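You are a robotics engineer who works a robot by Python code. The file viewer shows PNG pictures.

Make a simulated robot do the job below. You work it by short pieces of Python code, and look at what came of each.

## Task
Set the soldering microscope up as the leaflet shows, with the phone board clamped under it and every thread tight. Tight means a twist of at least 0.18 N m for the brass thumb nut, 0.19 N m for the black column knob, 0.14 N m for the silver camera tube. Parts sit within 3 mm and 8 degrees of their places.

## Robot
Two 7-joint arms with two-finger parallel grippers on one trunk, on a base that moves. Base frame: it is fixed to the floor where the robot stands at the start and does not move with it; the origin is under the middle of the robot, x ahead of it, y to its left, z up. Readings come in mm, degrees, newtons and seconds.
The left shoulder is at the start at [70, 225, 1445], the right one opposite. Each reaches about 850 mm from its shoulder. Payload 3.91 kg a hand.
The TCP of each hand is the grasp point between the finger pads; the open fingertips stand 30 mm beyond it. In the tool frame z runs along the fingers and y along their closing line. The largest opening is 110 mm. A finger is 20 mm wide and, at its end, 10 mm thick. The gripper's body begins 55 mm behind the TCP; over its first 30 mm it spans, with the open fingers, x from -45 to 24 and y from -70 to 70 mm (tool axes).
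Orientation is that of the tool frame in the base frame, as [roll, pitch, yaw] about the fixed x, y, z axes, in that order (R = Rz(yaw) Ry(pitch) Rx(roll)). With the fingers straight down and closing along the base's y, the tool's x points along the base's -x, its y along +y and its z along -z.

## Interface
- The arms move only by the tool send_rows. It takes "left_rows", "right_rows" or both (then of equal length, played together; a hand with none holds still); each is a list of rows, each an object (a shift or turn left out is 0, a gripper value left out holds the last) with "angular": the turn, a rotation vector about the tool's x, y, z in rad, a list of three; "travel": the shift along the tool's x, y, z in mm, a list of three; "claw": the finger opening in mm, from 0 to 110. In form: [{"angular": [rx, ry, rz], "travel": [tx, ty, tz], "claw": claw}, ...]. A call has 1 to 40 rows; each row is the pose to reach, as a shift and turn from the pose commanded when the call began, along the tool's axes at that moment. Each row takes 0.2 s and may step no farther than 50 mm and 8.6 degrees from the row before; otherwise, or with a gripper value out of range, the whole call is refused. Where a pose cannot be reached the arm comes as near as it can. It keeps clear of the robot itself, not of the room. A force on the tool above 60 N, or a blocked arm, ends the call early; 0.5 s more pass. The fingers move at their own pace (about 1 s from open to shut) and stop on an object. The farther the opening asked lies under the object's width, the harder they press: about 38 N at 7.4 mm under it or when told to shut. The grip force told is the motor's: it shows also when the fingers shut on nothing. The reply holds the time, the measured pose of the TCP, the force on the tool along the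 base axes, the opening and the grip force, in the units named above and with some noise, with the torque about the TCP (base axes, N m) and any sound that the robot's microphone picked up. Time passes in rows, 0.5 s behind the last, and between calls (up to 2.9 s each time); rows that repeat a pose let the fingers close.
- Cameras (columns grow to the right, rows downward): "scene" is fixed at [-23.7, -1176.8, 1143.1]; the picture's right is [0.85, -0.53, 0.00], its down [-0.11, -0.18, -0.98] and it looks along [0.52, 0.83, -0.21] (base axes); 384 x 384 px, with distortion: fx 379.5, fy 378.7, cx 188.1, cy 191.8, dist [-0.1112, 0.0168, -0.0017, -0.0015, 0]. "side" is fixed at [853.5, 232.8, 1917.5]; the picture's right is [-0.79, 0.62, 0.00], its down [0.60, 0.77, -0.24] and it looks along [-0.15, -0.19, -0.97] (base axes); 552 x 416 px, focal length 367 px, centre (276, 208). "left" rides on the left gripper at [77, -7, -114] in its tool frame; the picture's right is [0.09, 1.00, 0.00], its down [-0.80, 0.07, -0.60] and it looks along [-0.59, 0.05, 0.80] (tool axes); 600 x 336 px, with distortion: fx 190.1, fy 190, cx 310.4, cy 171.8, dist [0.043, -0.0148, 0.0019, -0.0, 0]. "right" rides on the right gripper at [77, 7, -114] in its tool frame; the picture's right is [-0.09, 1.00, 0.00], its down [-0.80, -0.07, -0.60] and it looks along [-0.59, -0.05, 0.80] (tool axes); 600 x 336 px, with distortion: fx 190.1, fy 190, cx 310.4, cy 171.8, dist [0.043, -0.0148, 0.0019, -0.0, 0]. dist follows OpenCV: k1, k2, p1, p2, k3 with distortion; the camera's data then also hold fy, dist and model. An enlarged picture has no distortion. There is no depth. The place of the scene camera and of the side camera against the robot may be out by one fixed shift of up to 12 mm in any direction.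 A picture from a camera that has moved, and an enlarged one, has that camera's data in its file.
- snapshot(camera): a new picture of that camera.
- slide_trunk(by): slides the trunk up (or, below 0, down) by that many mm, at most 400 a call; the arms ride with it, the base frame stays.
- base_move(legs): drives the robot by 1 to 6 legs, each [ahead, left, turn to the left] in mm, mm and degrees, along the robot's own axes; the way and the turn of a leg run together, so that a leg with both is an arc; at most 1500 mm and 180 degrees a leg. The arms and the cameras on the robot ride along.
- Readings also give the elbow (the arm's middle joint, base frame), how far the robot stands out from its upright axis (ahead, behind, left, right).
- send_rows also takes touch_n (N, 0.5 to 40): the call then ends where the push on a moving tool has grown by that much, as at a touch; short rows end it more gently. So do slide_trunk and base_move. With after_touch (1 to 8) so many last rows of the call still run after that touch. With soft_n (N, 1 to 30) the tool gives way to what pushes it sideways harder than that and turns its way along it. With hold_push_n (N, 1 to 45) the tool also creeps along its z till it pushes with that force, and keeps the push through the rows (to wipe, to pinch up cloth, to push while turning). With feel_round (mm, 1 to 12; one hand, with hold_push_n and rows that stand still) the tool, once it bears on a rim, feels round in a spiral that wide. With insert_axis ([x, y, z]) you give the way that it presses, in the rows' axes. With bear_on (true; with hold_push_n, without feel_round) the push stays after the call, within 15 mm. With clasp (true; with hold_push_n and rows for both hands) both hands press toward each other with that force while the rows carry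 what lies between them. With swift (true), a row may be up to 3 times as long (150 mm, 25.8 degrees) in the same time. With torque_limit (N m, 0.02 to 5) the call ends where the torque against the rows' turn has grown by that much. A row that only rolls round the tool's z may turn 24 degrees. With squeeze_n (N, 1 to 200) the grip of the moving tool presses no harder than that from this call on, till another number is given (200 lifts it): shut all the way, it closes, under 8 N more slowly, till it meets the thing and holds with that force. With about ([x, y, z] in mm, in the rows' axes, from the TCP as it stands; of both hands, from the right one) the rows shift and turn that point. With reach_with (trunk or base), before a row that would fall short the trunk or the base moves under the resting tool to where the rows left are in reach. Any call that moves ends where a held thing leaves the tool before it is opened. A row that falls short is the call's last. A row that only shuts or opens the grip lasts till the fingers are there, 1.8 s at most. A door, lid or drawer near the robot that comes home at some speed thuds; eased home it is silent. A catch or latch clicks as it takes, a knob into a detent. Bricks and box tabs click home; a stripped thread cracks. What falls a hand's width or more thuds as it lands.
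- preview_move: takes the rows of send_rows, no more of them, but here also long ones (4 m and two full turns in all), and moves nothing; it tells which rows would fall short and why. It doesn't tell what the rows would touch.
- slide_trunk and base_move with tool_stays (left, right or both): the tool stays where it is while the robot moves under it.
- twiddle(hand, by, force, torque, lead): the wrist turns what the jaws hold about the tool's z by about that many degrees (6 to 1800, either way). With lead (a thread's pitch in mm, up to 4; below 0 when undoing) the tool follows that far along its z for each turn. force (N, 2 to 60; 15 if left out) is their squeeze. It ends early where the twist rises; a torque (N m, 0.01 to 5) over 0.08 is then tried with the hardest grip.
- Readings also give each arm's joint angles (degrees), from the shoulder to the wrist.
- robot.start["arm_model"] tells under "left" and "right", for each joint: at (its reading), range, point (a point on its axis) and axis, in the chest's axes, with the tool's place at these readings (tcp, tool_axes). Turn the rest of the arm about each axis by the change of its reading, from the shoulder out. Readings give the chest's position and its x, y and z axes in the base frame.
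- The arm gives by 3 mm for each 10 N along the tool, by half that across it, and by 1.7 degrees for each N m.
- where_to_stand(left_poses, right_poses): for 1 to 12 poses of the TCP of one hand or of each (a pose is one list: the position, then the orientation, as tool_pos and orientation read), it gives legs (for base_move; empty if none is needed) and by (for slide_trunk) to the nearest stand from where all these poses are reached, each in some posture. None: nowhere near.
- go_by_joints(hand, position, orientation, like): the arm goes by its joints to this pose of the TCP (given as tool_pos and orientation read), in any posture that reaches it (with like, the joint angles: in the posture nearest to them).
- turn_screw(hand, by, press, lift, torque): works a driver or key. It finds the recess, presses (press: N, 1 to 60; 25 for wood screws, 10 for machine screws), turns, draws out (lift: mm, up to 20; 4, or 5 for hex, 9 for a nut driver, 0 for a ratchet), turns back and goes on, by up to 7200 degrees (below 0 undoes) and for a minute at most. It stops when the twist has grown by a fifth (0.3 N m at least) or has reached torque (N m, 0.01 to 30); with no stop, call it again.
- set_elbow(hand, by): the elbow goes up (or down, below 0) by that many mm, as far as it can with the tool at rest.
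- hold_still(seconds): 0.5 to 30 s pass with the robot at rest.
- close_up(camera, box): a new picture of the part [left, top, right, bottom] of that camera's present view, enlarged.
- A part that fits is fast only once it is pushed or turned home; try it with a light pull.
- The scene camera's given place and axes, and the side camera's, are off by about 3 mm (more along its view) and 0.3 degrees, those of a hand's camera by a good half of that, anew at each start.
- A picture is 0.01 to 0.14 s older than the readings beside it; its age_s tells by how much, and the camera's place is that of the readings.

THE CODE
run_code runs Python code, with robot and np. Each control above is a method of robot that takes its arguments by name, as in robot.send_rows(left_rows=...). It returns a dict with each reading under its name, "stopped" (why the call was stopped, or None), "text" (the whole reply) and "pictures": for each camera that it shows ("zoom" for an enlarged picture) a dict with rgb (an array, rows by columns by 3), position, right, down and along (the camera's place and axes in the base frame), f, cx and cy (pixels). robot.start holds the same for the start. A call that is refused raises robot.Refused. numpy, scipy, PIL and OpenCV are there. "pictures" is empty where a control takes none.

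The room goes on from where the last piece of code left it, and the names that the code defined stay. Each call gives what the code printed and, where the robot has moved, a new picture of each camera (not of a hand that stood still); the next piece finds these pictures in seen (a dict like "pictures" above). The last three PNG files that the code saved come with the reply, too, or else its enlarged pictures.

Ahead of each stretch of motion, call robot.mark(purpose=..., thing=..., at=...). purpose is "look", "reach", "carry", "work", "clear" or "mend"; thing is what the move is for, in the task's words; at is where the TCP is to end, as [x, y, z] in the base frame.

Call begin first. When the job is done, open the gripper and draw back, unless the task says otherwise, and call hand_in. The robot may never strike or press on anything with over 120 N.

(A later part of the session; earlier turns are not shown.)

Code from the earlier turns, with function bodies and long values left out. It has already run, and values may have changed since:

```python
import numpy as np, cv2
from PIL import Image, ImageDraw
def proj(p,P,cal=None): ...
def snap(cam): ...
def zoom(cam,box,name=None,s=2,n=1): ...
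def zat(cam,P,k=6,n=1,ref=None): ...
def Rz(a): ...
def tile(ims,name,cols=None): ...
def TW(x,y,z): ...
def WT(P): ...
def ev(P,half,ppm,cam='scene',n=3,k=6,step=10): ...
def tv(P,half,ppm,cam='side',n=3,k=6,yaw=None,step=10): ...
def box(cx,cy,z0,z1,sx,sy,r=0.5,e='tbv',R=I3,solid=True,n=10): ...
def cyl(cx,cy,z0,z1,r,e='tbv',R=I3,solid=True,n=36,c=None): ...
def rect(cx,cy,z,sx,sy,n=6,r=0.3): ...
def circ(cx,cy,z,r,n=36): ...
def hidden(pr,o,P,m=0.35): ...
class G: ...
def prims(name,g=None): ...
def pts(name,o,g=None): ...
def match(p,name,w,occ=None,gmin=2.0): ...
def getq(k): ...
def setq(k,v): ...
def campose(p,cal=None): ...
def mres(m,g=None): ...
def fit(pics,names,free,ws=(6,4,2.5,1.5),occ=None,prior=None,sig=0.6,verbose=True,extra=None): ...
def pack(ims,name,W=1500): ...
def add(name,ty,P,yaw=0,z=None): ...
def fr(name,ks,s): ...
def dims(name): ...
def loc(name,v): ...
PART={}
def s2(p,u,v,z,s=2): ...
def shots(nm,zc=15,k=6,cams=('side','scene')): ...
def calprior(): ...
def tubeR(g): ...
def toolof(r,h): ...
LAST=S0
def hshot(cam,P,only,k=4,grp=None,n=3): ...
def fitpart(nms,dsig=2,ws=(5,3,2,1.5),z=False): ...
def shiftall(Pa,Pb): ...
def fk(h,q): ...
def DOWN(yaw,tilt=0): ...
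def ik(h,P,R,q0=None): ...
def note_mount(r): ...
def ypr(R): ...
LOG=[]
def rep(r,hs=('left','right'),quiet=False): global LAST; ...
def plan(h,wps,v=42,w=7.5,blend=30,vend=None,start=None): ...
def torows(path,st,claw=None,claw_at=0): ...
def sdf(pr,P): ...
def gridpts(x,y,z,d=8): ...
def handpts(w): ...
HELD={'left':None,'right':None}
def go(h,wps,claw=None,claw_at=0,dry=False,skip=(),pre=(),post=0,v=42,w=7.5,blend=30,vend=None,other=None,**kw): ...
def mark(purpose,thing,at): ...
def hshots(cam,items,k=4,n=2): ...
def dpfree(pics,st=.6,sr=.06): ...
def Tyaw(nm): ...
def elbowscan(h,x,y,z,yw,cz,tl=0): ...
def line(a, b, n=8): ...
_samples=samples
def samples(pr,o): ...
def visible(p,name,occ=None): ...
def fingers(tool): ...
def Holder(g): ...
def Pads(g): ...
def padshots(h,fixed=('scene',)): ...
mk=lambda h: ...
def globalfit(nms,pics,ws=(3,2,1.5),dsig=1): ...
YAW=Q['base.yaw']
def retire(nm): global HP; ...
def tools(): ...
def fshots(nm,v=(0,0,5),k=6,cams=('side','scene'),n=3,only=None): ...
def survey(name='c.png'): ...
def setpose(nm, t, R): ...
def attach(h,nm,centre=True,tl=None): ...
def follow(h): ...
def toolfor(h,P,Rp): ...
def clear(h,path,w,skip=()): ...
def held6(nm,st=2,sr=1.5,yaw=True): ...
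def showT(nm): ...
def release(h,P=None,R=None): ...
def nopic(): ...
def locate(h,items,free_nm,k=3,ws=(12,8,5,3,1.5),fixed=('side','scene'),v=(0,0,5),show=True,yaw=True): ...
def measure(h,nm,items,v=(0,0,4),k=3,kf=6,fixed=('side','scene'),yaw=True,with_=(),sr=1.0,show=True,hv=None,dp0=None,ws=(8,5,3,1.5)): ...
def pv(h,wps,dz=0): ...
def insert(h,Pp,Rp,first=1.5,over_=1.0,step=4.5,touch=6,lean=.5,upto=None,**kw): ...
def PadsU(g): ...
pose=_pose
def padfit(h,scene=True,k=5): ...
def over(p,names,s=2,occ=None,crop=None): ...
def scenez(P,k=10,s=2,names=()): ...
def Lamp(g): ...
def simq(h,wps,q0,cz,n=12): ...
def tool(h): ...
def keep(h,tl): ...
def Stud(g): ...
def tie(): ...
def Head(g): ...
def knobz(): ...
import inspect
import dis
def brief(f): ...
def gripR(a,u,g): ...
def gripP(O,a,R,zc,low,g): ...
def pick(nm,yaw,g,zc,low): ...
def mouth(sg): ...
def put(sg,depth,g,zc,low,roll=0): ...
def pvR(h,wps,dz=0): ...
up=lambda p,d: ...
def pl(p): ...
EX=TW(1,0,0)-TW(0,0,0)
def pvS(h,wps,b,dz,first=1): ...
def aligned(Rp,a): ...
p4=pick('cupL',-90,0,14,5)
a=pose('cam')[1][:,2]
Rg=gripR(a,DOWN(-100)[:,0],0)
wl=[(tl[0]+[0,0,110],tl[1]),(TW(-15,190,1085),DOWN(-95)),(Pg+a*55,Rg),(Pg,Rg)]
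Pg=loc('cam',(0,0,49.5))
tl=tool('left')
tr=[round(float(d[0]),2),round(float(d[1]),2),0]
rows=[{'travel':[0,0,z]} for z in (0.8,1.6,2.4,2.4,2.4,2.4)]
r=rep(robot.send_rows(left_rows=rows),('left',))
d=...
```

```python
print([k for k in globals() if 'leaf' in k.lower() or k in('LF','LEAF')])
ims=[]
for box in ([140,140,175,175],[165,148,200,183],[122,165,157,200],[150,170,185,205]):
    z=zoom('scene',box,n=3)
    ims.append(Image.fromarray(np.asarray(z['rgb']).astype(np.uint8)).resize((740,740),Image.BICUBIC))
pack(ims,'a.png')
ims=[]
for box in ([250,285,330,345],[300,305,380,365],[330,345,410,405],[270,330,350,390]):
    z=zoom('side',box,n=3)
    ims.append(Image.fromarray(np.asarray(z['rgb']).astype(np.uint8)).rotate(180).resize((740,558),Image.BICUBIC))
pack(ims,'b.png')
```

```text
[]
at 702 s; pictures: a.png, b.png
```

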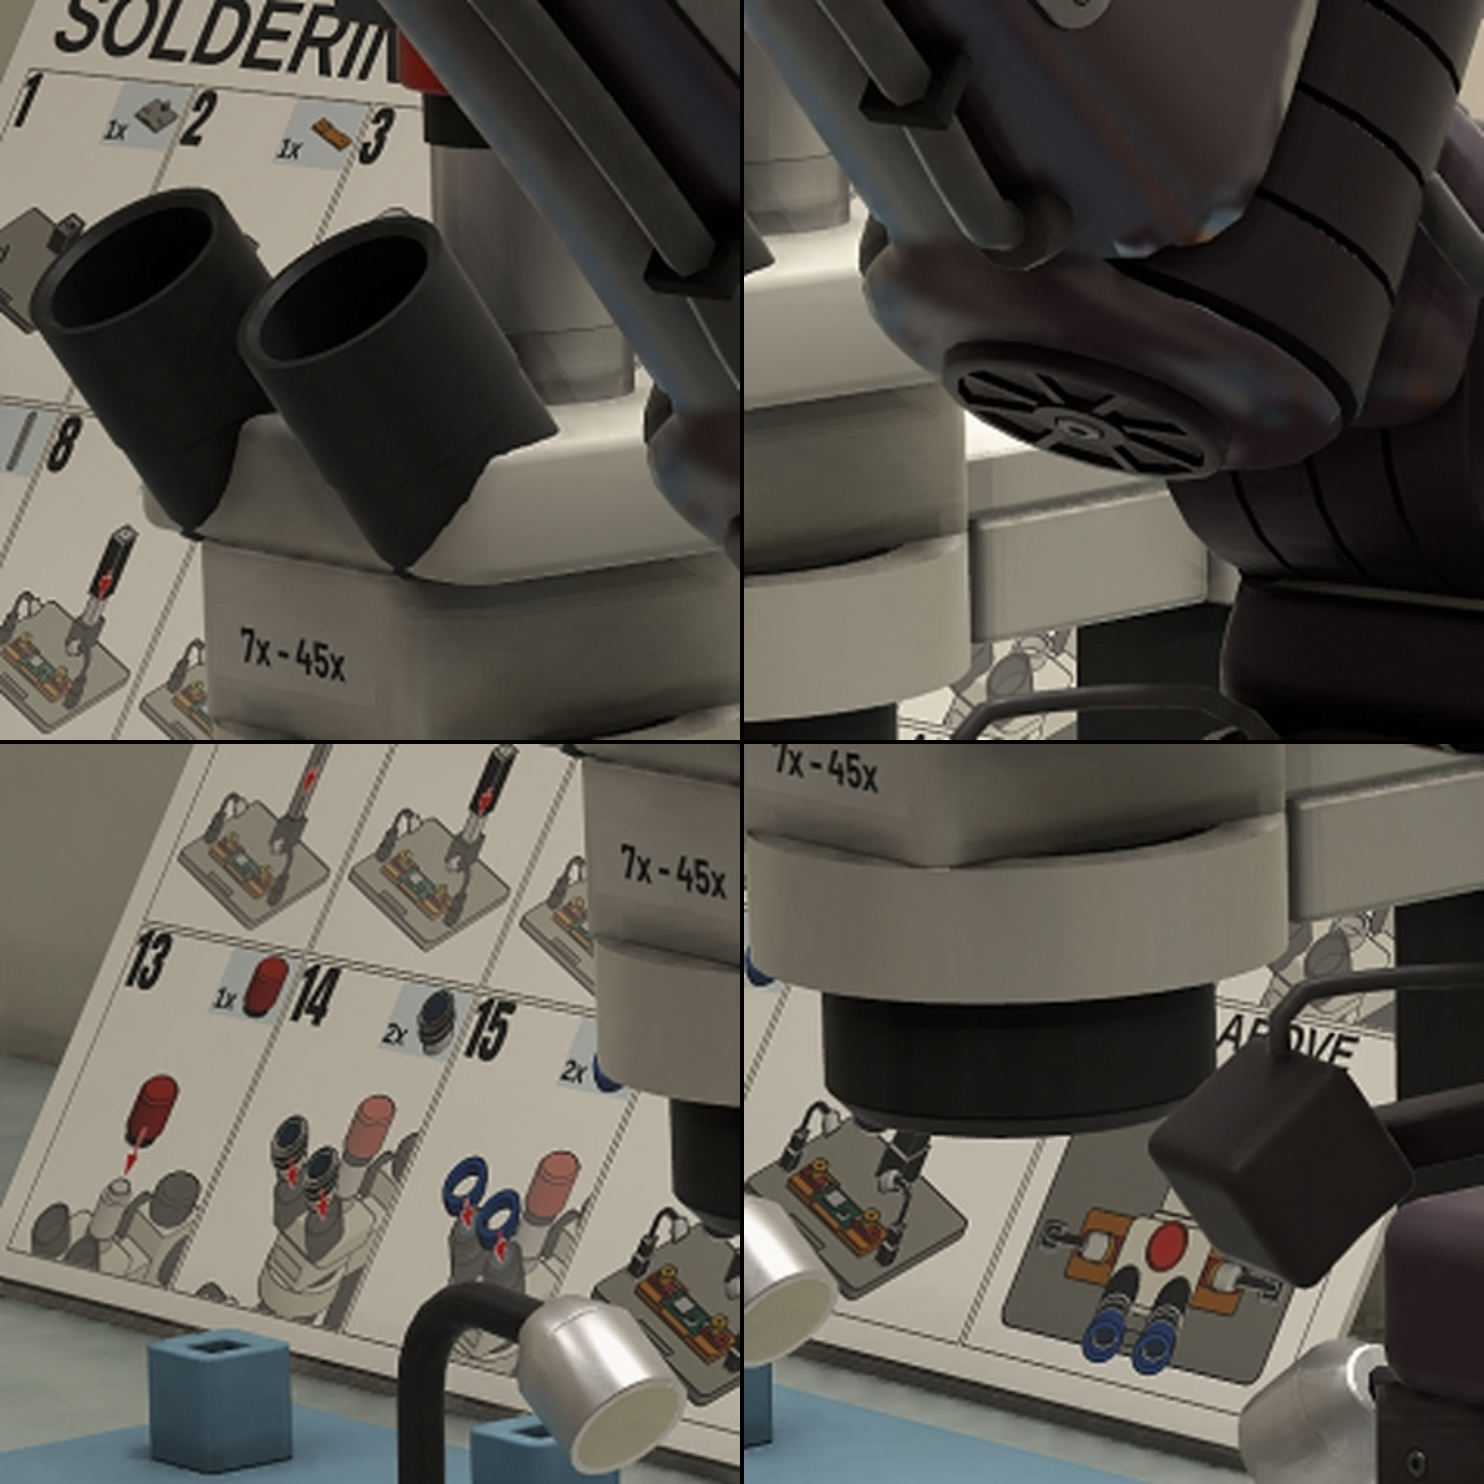

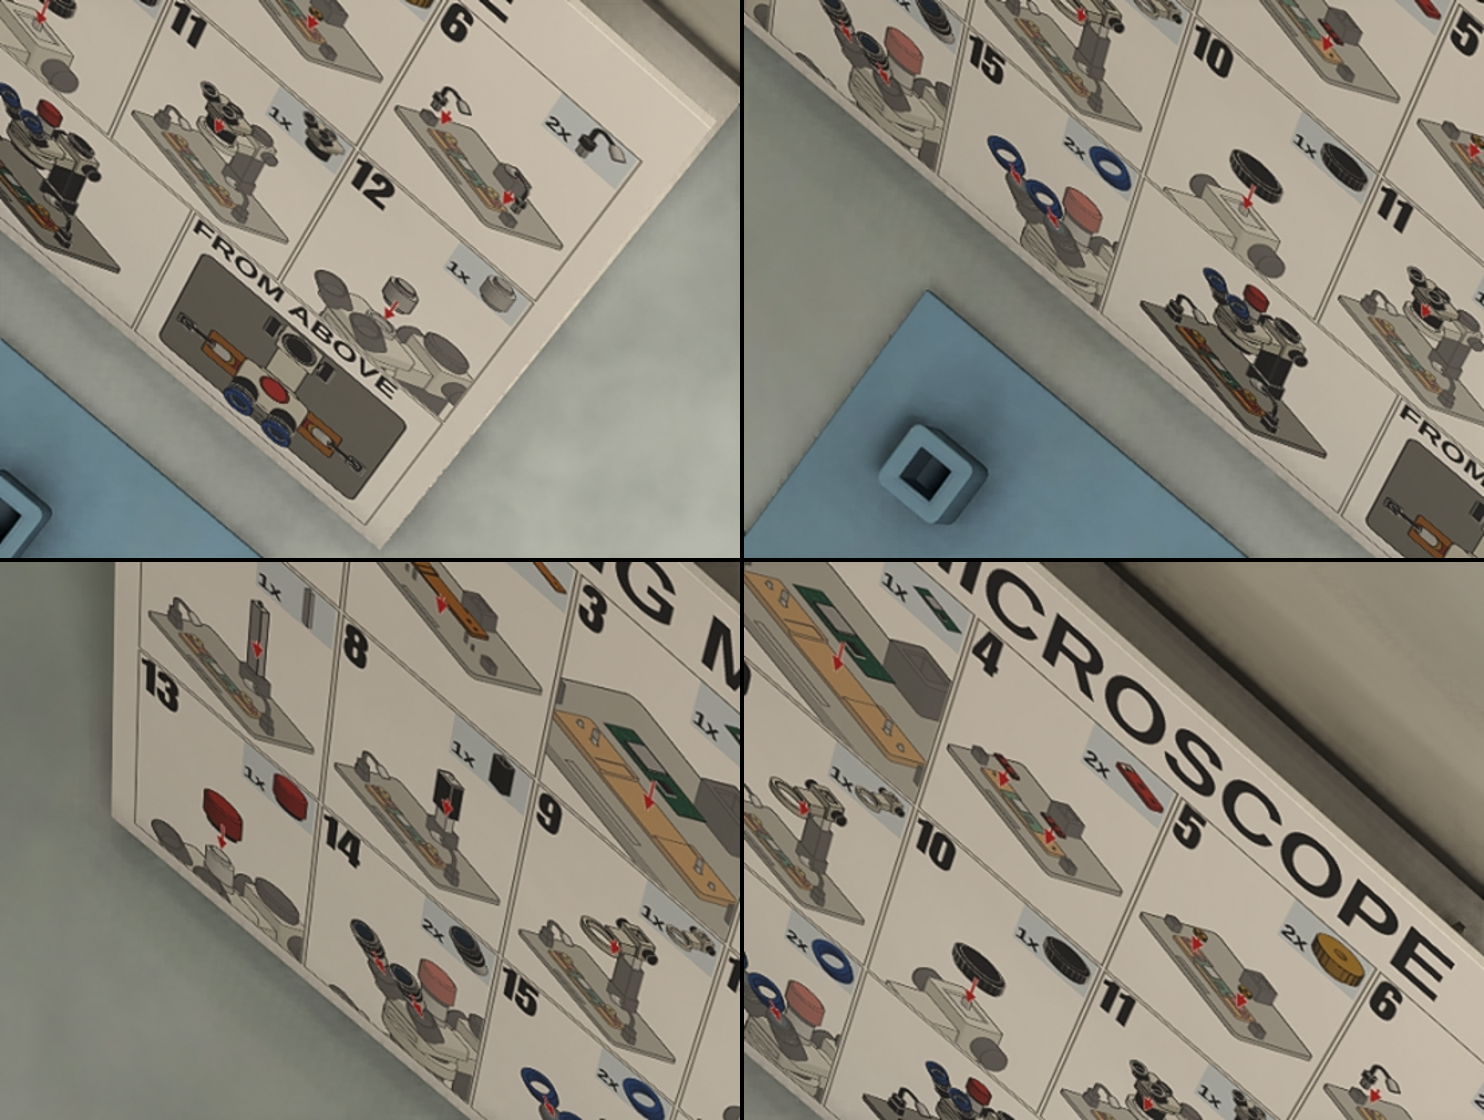

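```python
release('left',loc('tube',(0,0,38.8)),aligned(pose('cam')[1],pose('tube')[1][:,2]))
mark('clear','red camera',tool('left')[0])
r=rep(robot.send_rows(left_rows=[{'claw':58}]),('left',))
if r['left_grip_width']>55:
    tl=tool('left')
    p4=pick('cupL',-90,0,14,5)
    wl=[(tl[0]+tl[1][:,2]*-52,tl[1]),(TW(-15,190,1075),DOWN(-95)),up(p4,130),up(p4,45),up(p4,4)]
    go('left',wl,dry=True,claw=58)
    mark('reach','blue eye cup',p4[0])
    r=go('left',wl,claw=58)
    ps=locate('right',['eye1','eye2','holder'],'eye1',yaw=False,v=(0,0,25),show=False)
    showT('eye1')
    ps=locate('left',['cupL','lst1','lst2'],'cupL',yaw=False,v=(0,0,10))
    showT('cupL')
```

```text
t=704.0 stopped=None  {'left_mean force': [-0.01, -0.45, 0.09], 'right_mean force': [0.02, 0.17, 0.07], "left joints allow a turn about the tool's z of": [280.0, -80.0]}
   left T [   8.77    0.08 1057.75] ypr [-99.96  -0.82   0.18] F [0.14 1.1  0.1 ] M [-0.01 -0.03  0.02] w 57.7 0.0 q [  91   19 -117  124  -66  -15   92]
Traceback (most recent call last):
  File "code145", line 8, in <module>
    go('left',wl,dry=True,claw=58)
    ~~^^^^^^^^^^^^^^^^^^^^^^^^^^^^
  File "code34", line 3, in clear
    def clear(h,path,w,skip=()): return _clear(h,path,w,list(skip)+[n for n in PART if PART[n]=='Pads'])
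                                        ~~~~~~^^^^^^^^^^^^^^^^^^^^^^^^^^^^^^^^^^^^^^^^^^^^^^^^^^^^^^^^^^
  File "code27", line 28, in Holder
    l,w,h,gp=g('l'),g('w'),g('h'),g('gap'); rw,rl=g('rw',45),g('rl',97); hc=g('hc',6); out=[box(0,0,0,hc,w,gp,.1,'')]
                                                                                            ~~~^^^^^^^^^^^^^^^^^^^^^
TypeError: 'list' object is not callable
at 704 s; pictures: scene, left, side
```

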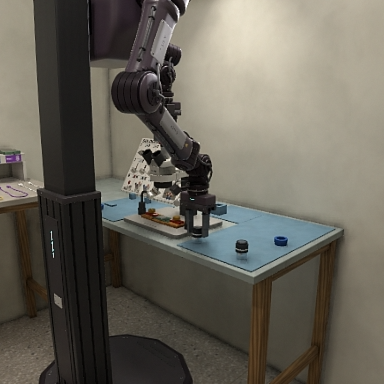

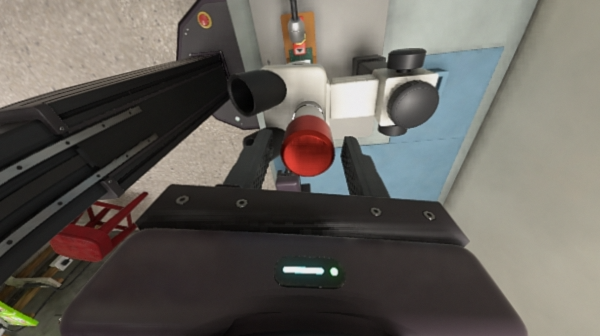

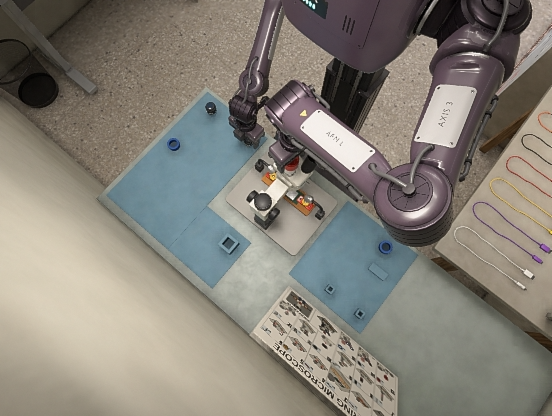

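```python
import gc,types
c=[o for o in gc.get_objects() if isinstance(o,types.FunctionType) and o.__name__=='box']
print(c)
def gl(code,acc):
    for i in dis.get_instructions(code):
        if i.opname=='LOAD_GLOBAL': acc.add(i.argval)
    for k in code.co_consts:
        if hasattr(k,'co_code'): gl(k,acc)
    return acc
G_={}
for n_,o in list(globals().items()):
    if isinstance(o,types.FunctionType) and o.__globals__ is globals():
        for nm_ in gl(o.__code__,set()): G_.setdefault(nm_,[]).append(n_)
for nm_,us in G_.items():
    if nm_ in globals() and not isinstance(globals()[nm_],(types.FunctionType,types.ModuleType,type)):
        print(nm_,type(globals()[nm_]).__name__,us[:6])
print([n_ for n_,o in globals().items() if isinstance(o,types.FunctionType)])
```

```text
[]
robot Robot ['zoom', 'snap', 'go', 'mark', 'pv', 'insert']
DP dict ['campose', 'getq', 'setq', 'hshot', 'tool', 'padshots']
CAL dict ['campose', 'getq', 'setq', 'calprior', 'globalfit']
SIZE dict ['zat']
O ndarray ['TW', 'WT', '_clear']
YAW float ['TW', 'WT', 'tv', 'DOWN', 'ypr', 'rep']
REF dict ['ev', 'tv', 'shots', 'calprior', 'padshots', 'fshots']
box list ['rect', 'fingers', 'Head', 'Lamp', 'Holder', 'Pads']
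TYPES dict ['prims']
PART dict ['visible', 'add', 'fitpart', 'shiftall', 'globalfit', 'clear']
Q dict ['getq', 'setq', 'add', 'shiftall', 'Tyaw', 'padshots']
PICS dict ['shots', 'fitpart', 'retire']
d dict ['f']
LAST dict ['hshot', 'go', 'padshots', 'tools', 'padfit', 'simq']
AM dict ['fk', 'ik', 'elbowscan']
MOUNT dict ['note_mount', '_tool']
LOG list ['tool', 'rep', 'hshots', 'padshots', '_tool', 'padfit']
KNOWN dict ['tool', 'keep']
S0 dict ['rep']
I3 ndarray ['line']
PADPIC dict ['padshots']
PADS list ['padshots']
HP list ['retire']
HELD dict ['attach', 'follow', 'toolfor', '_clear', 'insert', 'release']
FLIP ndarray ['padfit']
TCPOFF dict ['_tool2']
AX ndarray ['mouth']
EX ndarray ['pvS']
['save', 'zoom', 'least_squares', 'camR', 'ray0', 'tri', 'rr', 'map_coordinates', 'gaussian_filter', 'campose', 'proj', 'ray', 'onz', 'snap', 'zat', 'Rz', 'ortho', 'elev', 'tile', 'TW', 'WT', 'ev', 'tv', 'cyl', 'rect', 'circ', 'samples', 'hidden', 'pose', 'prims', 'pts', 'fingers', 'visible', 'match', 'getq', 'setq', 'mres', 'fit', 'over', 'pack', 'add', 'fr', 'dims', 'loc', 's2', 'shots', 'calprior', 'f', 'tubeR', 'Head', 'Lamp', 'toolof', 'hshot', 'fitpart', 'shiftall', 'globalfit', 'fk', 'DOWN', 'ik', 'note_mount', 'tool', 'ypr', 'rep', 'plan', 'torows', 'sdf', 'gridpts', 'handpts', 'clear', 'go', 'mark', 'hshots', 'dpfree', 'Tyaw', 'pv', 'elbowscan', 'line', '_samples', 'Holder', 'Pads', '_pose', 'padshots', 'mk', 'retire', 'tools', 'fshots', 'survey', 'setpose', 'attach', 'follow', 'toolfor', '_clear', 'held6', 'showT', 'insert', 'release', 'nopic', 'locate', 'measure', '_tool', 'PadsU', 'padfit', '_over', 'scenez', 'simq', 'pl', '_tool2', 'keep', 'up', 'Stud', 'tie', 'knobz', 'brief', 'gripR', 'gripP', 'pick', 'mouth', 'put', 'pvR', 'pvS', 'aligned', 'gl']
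at 704 s; pictures: none, as the robot has not moved
```

```python
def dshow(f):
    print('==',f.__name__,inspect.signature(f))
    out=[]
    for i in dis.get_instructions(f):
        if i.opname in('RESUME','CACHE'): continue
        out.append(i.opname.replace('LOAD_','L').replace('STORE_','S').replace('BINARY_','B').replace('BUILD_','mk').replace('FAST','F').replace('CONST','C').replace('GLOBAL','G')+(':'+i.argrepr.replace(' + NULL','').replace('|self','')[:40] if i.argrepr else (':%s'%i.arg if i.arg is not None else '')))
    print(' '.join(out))
for fn in (cyl,rect,circ,Lamp,hidden): dshow(fn)
print(cyl(1,2,3))  if False else None
```

```text
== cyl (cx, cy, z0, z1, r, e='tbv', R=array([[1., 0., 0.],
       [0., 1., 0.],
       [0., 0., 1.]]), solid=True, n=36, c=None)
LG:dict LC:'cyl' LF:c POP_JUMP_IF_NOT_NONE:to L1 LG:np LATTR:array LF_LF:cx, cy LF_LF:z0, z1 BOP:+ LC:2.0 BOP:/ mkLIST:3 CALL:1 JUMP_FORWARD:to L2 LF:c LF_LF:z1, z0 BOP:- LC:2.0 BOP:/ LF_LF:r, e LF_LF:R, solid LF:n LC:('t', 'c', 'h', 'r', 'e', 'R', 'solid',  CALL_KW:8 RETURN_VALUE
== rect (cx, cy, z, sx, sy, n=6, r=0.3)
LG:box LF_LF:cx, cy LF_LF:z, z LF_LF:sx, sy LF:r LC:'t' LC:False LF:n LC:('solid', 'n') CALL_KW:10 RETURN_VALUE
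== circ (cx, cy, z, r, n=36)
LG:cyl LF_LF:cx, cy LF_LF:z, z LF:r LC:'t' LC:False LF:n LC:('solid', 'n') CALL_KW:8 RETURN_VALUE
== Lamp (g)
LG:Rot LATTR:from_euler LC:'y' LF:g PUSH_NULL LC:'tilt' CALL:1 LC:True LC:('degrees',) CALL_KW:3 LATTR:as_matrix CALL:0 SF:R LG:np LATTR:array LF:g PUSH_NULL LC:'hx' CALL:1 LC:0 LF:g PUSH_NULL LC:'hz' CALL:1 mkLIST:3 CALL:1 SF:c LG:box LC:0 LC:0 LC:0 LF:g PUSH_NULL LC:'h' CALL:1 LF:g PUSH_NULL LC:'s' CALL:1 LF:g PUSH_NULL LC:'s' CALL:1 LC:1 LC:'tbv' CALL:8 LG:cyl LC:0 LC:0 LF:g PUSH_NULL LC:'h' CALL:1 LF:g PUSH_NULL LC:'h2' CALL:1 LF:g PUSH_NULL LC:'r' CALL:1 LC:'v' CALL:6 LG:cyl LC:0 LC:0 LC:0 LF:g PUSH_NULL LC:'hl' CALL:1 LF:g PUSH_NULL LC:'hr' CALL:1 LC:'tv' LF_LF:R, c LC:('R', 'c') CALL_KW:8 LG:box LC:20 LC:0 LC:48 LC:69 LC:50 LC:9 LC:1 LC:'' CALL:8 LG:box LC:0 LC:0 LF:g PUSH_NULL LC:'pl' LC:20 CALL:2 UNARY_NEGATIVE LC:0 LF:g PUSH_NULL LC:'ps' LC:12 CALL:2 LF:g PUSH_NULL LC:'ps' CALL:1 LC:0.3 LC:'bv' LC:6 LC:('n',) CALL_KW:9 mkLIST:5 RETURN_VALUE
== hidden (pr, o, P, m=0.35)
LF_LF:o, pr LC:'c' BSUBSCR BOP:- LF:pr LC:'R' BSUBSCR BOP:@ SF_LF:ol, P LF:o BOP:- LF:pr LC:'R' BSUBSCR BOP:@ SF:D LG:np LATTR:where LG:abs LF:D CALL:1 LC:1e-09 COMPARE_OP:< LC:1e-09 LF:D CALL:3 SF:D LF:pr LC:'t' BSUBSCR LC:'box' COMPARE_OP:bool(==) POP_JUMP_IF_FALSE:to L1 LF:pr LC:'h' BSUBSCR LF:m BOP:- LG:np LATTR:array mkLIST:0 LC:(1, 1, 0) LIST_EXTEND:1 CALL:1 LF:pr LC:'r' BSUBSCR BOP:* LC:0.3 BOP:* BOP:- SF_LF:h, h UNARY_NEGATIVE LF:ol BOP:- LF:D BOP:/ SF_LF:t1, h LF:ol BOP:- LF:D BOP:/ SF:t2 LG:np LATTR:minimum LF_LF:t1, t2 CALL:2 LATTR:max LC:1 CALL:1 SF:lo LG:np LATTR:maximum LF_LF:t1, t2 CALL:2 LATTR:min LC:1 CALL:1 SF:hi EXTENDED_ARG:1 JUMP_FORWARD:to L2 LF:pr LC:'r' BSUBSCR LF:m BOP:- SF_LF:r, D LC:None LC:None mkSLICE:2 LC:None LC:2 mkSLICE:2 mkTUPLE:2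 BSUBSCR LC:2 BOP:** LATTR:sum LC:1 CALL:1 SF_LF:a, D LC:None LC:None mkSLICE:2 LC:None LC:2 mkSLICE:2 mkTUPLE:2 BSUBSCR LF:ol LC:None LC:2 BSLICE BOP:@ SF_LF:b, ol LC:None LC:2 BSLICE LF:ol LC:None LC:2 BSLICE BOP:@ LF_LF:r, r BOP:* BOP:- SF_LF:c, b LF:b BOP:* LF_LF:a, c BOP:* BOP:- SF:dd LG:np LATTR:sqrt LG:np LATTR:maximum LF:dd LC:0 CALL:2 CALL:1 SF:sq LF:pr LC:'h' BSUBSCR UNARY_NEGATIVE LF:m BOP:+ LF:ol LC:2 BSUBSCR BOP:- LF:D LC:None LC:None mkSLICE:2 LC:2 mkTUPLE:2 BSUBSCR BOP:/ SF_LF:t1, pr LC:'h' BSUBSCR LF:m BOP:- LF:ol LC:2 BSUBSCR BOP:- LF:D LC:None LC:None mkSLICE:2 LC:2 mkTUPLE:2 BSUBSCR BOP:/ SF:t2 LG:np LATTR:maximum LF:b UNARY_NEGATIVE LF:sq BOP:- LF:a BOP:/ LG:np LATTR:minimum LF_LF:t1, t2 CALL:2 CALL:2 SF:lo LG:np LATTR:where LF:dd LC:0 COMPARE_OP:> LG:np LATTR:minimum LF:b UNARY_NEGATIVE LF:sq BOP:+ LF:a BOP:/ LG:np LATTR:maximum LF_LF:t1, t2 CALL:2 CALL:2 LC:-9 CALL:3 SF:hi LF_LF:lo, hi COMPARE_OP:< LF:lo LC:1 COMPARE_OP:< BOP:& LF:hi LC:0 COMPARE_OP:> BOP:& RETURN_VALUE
at 704 s; pictures: none, as the robot has not moved
```

```python
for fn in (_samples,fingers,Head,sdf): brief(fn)
def box(cx,cy,z0,z1,sx,sy,r=1,e='tbv',R=np.eye(3),solid=True,n=10,c=None):
    return dict(t='box',c=np.array([cx,cy,(z0+z1)/2.0]) if c is None else c,h=np.array([sx/2.,sy/2.,(z1-z0)/2.]),r=r,e=e,R=R,solid=solid,n=n)
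p=zat('side',TW(20,0,800),k=3.5,n=2)
pack([over(p,['base','holder','head','lamp1','lamp2','arm','cam','board'],s=2)],'a.png')
tl=tool('left')
go('left',wl,dry=True,claw=58)
```

```text
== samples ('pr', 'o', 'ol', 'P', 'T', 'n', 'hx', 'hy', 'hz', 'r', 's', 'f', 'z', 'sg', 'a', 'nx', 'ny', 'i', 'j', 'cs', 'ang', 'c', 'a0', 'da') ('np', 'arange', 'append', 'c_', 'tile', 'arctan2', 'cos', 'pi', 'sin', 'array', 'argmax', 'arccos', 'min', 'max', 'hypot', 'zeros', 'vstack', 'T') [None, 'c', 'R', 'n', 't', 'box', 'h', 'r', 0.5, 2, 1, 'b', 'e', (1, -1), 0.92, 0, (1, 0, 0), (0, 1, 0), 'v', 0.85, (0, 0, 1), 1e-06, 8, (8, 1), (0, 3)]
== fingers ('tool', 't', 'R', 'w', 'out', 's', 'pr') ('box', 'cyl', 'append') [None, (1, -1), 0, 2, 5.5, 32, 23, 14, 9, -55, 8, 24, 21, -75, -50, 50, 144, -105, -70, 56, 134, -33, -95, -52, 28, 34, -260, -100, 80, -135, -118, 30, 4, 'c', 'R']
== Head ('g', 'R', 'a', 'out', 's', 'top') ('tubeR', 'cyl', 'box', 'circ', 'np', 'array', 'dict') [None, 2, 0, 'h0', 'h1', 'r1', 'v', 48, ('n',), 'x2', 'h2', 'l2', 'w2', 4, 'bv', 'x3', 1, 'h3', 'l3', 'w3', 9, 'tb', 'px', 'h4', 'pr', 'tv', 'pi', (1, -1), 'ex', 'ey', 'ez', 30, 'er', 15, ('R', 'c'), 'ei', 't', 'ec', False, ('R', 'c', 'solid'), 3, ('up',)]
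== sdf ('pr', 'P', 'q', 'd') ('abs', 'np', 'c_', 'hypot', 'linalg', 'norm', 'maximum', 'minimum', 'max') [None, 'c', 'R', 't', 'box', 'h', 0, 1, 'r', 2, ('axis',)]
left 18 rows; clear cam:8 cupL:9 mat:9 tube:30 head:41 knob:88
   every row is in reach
at 704 s; pictures: scene, side, a.png
```

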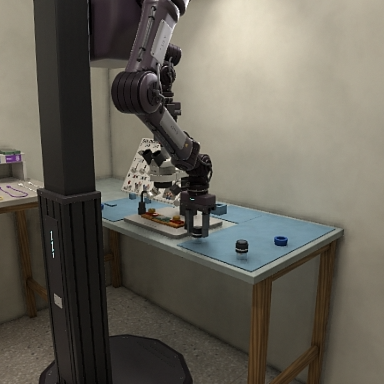

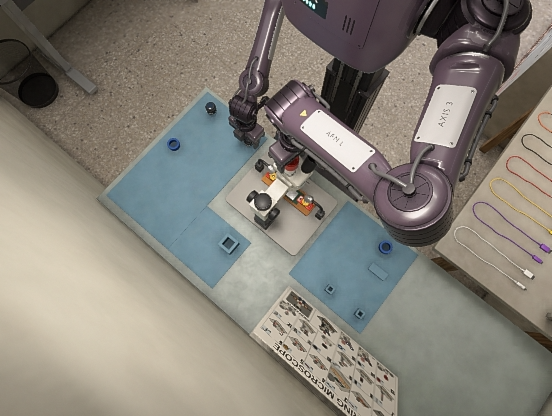

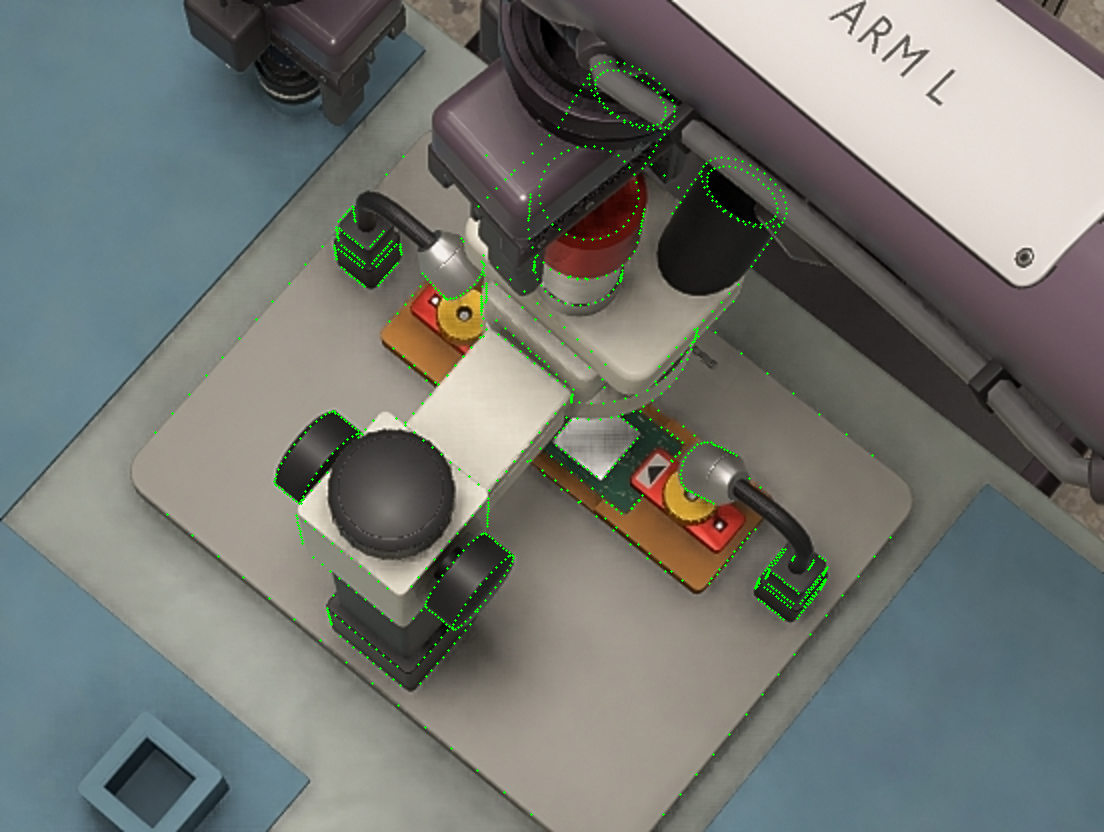

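```python
mark('reach','blue eye cup',p4[0])
r=go('left',wl,claw=58)
ps=locate('right',['eye1','eye2','holder'],'eye1',yaw=False,v=(0,0,25),show=False)
showT('eye1')
ps=locate('left',['cupL','lst1','lst2'],'cupL',yaw=False,v=(0,0,10))
showT('cupL')
```

```text
t=708.6 stopped=None  {"left joints allow a turn about the tool's z of": [200.0, -310.0]}
   left T [-51.88 356.3  759.58] ypr [-90.27  -0.34   0.04] F [-0.18 -0.37 -0.4 ] M [-0.   -0.05  0.04] w 57.7 0.2 q [  41   58 -122   76  -12  -10   19]
eye1.x=607.86(0.07) eye1.y=-233.35(0.12)
  res: right/eye1:146,0.67 right/eye2:147,0.52 right/holder:56,0.51 side/eye1:36,0.29 scene/eye1:103,0.35
DP [-0.65 -0.86 -0.88 -0.02 -0.09 -0.03] moved [ 0.02 -0.05  0.  ] tool [ -48.51 -216.43  781.21] [-0.2  -0.08  0.16]
eye1 T [ -48.34 -217.21  723.93] yaw -12.25 lean x 0.00 y 0.00
out of view lst2
cupL.x=480.82(0.19) cupL.y=324.54(0.20)
  res: left/cupL:115,0.16 left/lst1:76,0.42 side/cupL:15,0.25 scene/cupL:53,0.23
DP [-1.38  0.66  0.59 -0.02  0.02  0.07] moved [0.14 0.05 0.  ] tool [-53.14 355.27 759.52] [-90.32  -0.4    0.05]
cupL T [-54.15 354.93 723.93] yaw -12.25 lean x 0.00 y 0.00
at 709 s; pictures: scene, left, side, a.png
```

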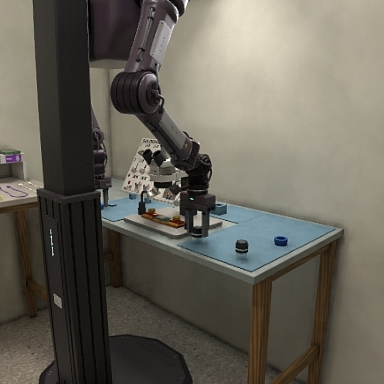

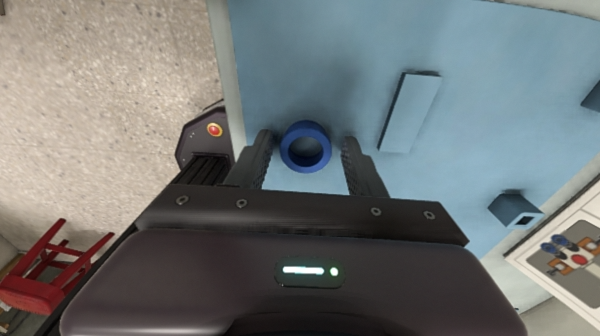

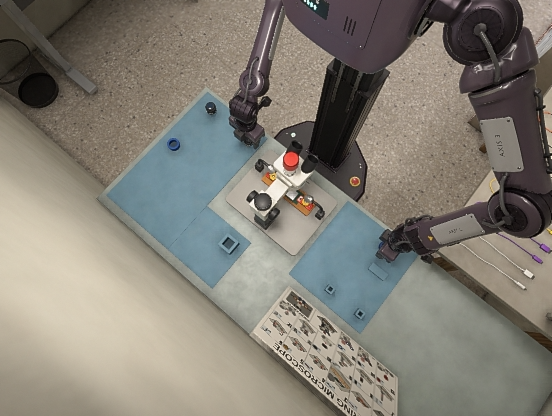

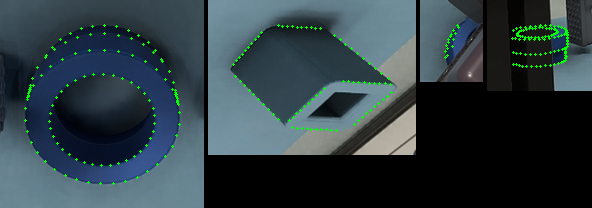

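```python
def nudge(h,P):
    t_,R_=tool(h); d_=R_.T@(P-t_); return [round(float(v),2) for v in d_]
p1=pick('eye1',0,0,37,27); p4=pick('cupL',-90,0,14,5)
tR,tL=nudge('right',p1[0]),nudge('left',p4[0]); tL[2]=0;tR[2]=0; print(tR,tL)
kR=(tool('right')[0]+tool('right')[1]@tR,tool('right')[1]); kL=(tool('left')[0]+tool('left')[1]@tL,tool('left')[1])
mark('reach','eyepiece and blue eye cup',p1[0])
r=rep(robot.send_rows(right_rows=[{'travel':tR},{'travel':tR,'claw':29}],left_rows=[{'travel':tL},{'travel':tL,'claw':35}]))
keep('right',kR); keep('left',kL)
attach('right','eye1'); attach('left','cupL')
from PIL import ImageDraw
ims=[]
rx,ry,rh=LAST['robot x, y, heading']
for cam_ in ('left','right','side'):
    p=snap(cam_); im=Image.fromarray(np.asarray(p['rgb']).astype(np.uint8)); dr=ImageDraw.Draw(im)
    for bb,col in ((0,'yellow'),(125,'lime')):
        c0=np.array([rx,ry,0])-bb*np.array([np.cos(np.radians(rh)),np.sin(np.radians(rh)),0])
        for an in np.radians(np.arange(0,360,6)):
            Pw=c0+[270*np.cos(an),270*np.sin(an),60]
            if (Pw-np.array(p['position']))@np.array(p['along'])>50:
                u_,v_=proj(p,Pw); dr.ellipse([u_-1,v_-1,u_+1,v_+1],fill=col)
    ims.append(im)
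pack(ims,'a.png')
```

```text
[-0.17, -0.78, 0] [-0.35, -1.01, 0]
t=710.1 stopped=None  {"left joints allow a turn about the tool's z of": [200.0, -310.0], "right joints allow a turn about the tool's z of": [40.0, -330.0]}
   left T [-52.75 355.1  760.32] ypr [-89.73  -0.31   0.23] F [ 0.47 -1.13 -0.3 ] M [-0.02  0.02  0.  ] w 39.1 18.5 q [  41   58 -122   76  -13  -10   19]
   right T [ -47.1  -216.35  781.24] ypr [-0.16  0.06  0.15] F [-1.54  0.44  0.8 ] M [ 0.03 -0.02 -0.02] w 34.7 29.6 q [-29   6 -16  89   6 -60  11]
eye1 in tool [ 0.08  0.16 57.28]
cupL in tool [ 0.03 -0.25 35.59]
at 710 s; pictures: scene, right, left, side, a.png
```

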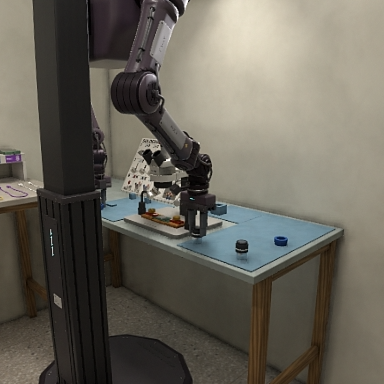

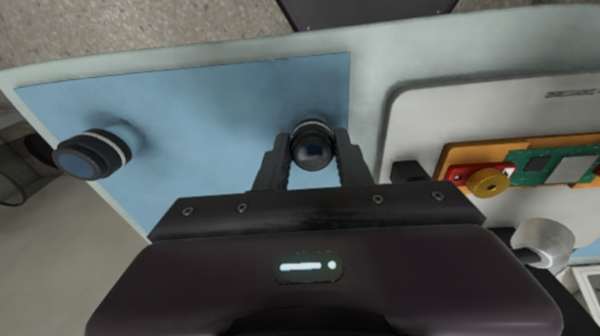

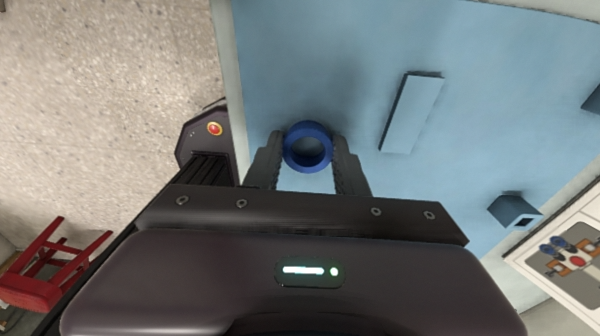

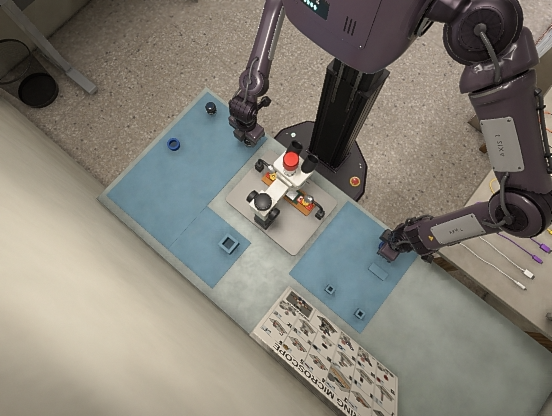

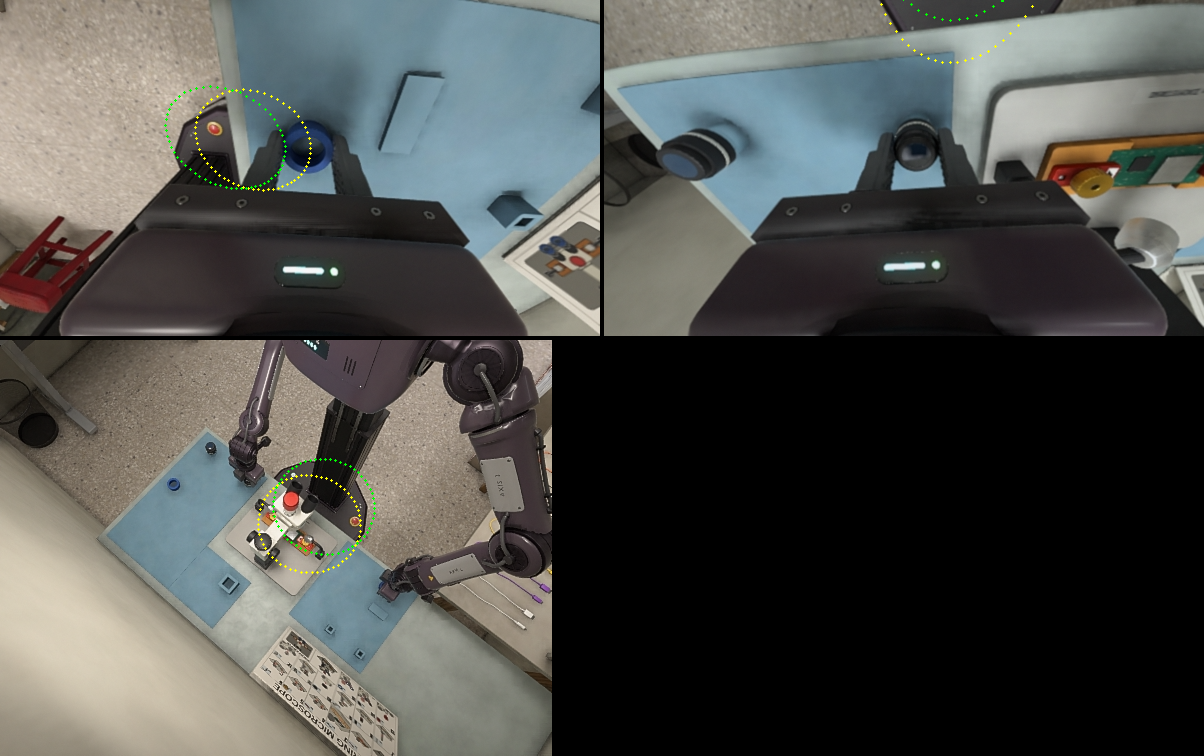

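```python
tR,RR=tool('right'); tL,RL=tool('left')
wr=[(tR+[0,0,110],RR),(TW(60,-200,980),DOWN(0,14))]
wl=[(tL+[0,0,80],RL),(TW(55,330,900),RL)]
args=dict(other=dict(wps=wl,v=30))
go('right',wr,dry=True,**args)
mark('carry','eyepiece',wr[-1][0])
r=go('right',wr,**args)
mark('carry','eyepiece',wr[-1][0]-EX*120)
r=rep(robot.base_move(legs=[[-120,0,0]]))
print(r['robot x, y, heading'],r['chest position'])
follow('right');follow('left')
```

```text
right 9 rows; clear *mat:12 lamp2:20 mat:39 base:46 *base:52 *lamp2:71
left 10 rows; clear *mat:8 mat:14 lst1:138 *lst1:140 lst2:150 *lst2:153
   every row is in reach
t=712.5 stopped=None  {"left joints allow a turn about the tool's z of": [200.0, -150.0], "right joints allow a turn about the tool's z of": [140.0, -310.0]}
   right T [  61.63 -198.85  981.42] ypr [ -0.08 -13.93  -0.15] F [-0.35  0.28 -0.2 ] M [-0.01  0.02  0.03] w 34.7 29.9 q [-24  17 -25 121  15 -79  15]
   left T [ 56.71 329.74 900.32] ypr [-89.73  -0.18   0.24] F [-0.17  0.65 -0.1 ] M [ 0.03  0.01 -0.02] w 39.1 19.0 q [  61   69 -112   95  -41  -14   22]
t=714.4 stopped=None  {}
   left T [-65.39 330.12 900.56] ypr [-89.77  -0.19  -0.11] F [-0.49  0.11  0.1 ] M [0.01 0.01 0.  ] w 39.1 18.9 q [  61   69 -112   95  -41  -14   22]
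   right T [ -59.1  -200.15  980.4 ] ypr [ -0.15 -14.03  -0.09] F [ 0.12 -0.85  0.1 ] M [-0.02  0.06  0.02] w 34.7 30.4 q [-24  17 -25 121  15 -79  15]
[232.3, -151.2, 12.4] [233.4, -146.4, 1442.8]
at 714 s; pictures: scene, right, left, side
```

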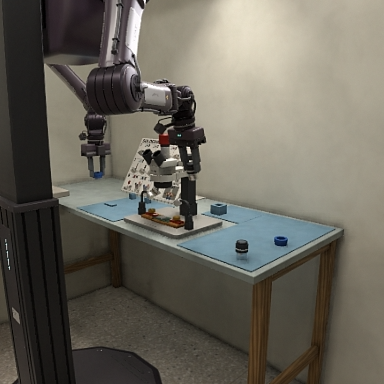

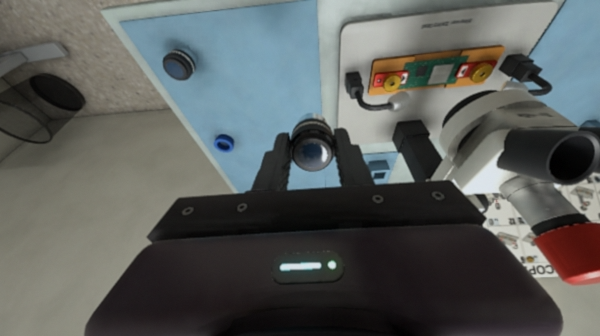

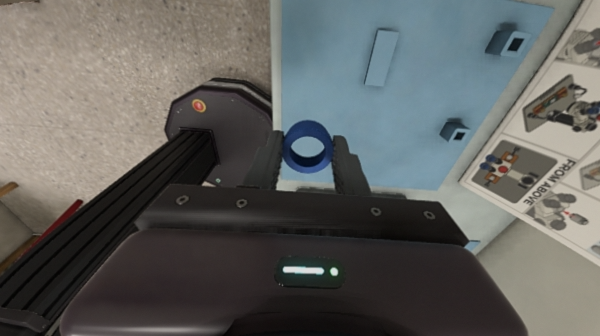

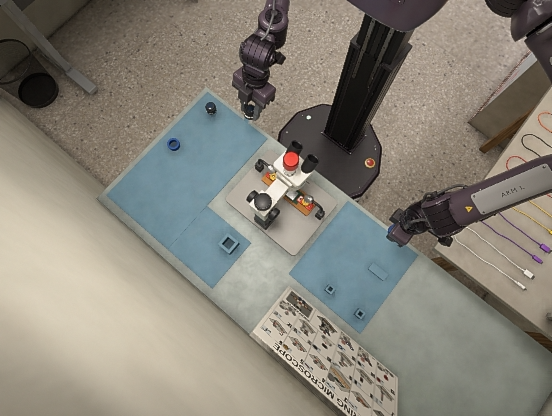

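```python
hp=hshots('right',['head','holder','eye2','cupR',('cam',(0,0,20))],k=3)
fit(hp,list(PART),dpfree(hp,2.5,0.2),ws=(12,8,5,3,1.5))
fs=fshots('head',v=(-10,0,100),k=6)
fit(hp+fs,['head','holder','eye2','cupR','cam'],{**dpfree(hp,1,0.1),**held6('head',1,1)},ws=(5,3,1.5))
showT('head')
follow('right'); showT('eye1'); print(WT(tool('right')[0]),ypr(tool('right')[1]))
M,a,u=mouth(1); print(WT(M),Rz(YAW).T@a)
tR,RR=tool('right')
Pq,Rq=put(1,7,0,37,27)
Rp=Rq@HELD['right'][2]; Rp=aligned(Rp,a)
Ph,Rh_=toolfor('right',M+a*7,Rp)
print(WT(Ph),ypr(Rh_))
wr=[(Ph+a*14+(TW(0,-110,0)-TW(0,0,0)),Rh_),(Ph+a*14,Rh_),(Ph,Rh_)]
go('right',wr,dry=True,blend=15)
```

```text
res: right/head:120,0.61 right/holder:105,0.30 right/eye2:128,0.40 right/cupR:130,0.23 right/cam:27,0.97
head.x=608.28(0.15) head.y=-10.66(0.17) head.z=865.05(0.07) head.rx=0.32(0.09) head.ry=-1.02(0.08) head.yaw=9.07(0.07)
  res: right/head:137,0.42 right/holder:105,0.27 right/eye2:129,0.38 right/cupR:130,0.22 right/cam:26,0.90 side/head:260,0.24 scene/head:268,0.34
head T [ -0.7    0.32 865.05] yaw -3.18 lean x -1.06 y -0.09
eye1 T [ -48.17 -200.14  925.68] yaw -12.19 lean x -14.05 y -0.27
[ -62.08 -200.41  981.25] [ -0.16 -14.13  -0.11]
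[-49.13  31.73 989.38] [-0.59  0.03  0.81]
[ -86.91   33.68 1041.35] [ -3.28 -36.07   1.91]
right 10 rows; clear *head:7 head:34 *cam:39 *tube:43 cam:52 tube:59
   every row is in reach
at 714 s; pictures: scene, side, 3198_zoom.png, 3199_zoom.png, 3200_zoom.png
```

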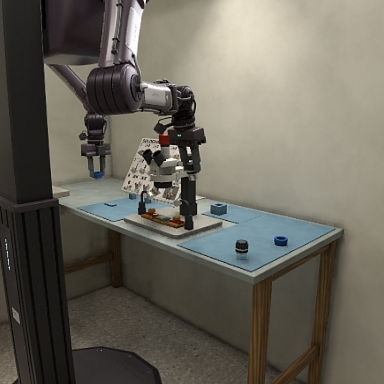

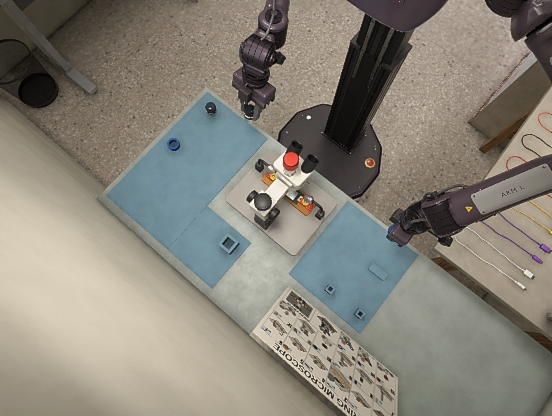

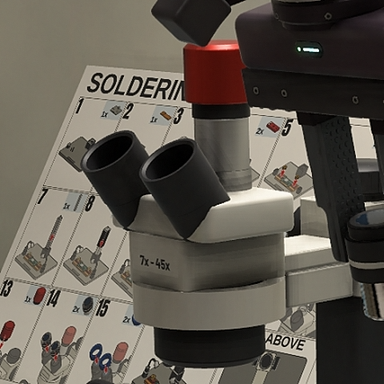

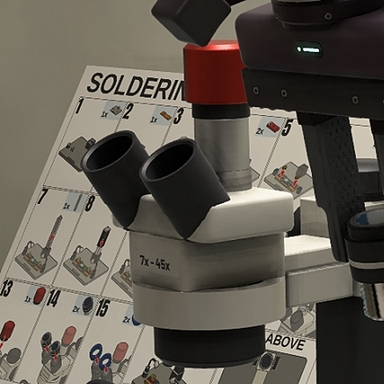

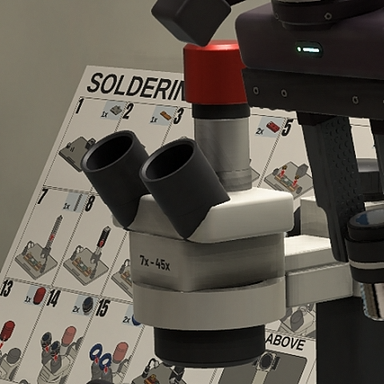

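```python
mark('carry','eyepiece',Ph)
r=go('right',wr,blend=15)
ps=measure('right','eye1',['head',('eye1',(0,0,25))],v=(0,0,10),yaw=False,with_=['head'],sr=0.7)
def rel(nm,sg,z=0):
    M,a,u=mouth(sg); u=u-a*(u@a); u/=np.linalg.norm(u); Rm=np.c_[u,np.cross(a,u),a]
    e=Rm.T@(loc(nm,(0,0,z))-M); an=np.degrees(Rm.T@pose(nm)[1][:,2])[:2]
    print(nm,'from the mouth (down-front, right, out)',np.round(e,2),'lean',np.round(an,2))
rel('eye1',1)
```

```text
t=717.2 stopped=None  {"right joints allow a turn about the tool's z of": [120.0, -80.0]}
   right T [ -83.08   32.92 1039.98] ypr [ -3.12 -35.63   1.89] F [ 0.56  0.7  -1.1 ] M [0.   0.05 0.01] w 34.7 29.9 q [  42   10 -105  107   23  -99   85]
eye1.x=552.14(0.14) eye1.y=10.07(0.16) eye1.z=993.76(0.12) eye1.rx=5.59(0.22) eye1.ry=-34.96(0.20)
  res: right/head:162,0.15 right/eye1:121,0.65 side/eye1:110,0.31 scene/eye1:79,0.49
DP [ 0.73  0.26 -1.63  0.   -0.03  0.01] vs carried [-0.06  0.54 -0.42] tool [ -84.47   33.71 1040.76] [ -3.15 -35.62   1.9 ]
eye1 T [-51.16  32.49 993.76] yaw -15.16 lean x -35.34 y 1.83
eye1 from the mouth (down-front, right, out) [-0.9  -0.66  4.76] lean [-0.65 -0.11]
at 717 s; pictures: scene, right, side, a.png
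```

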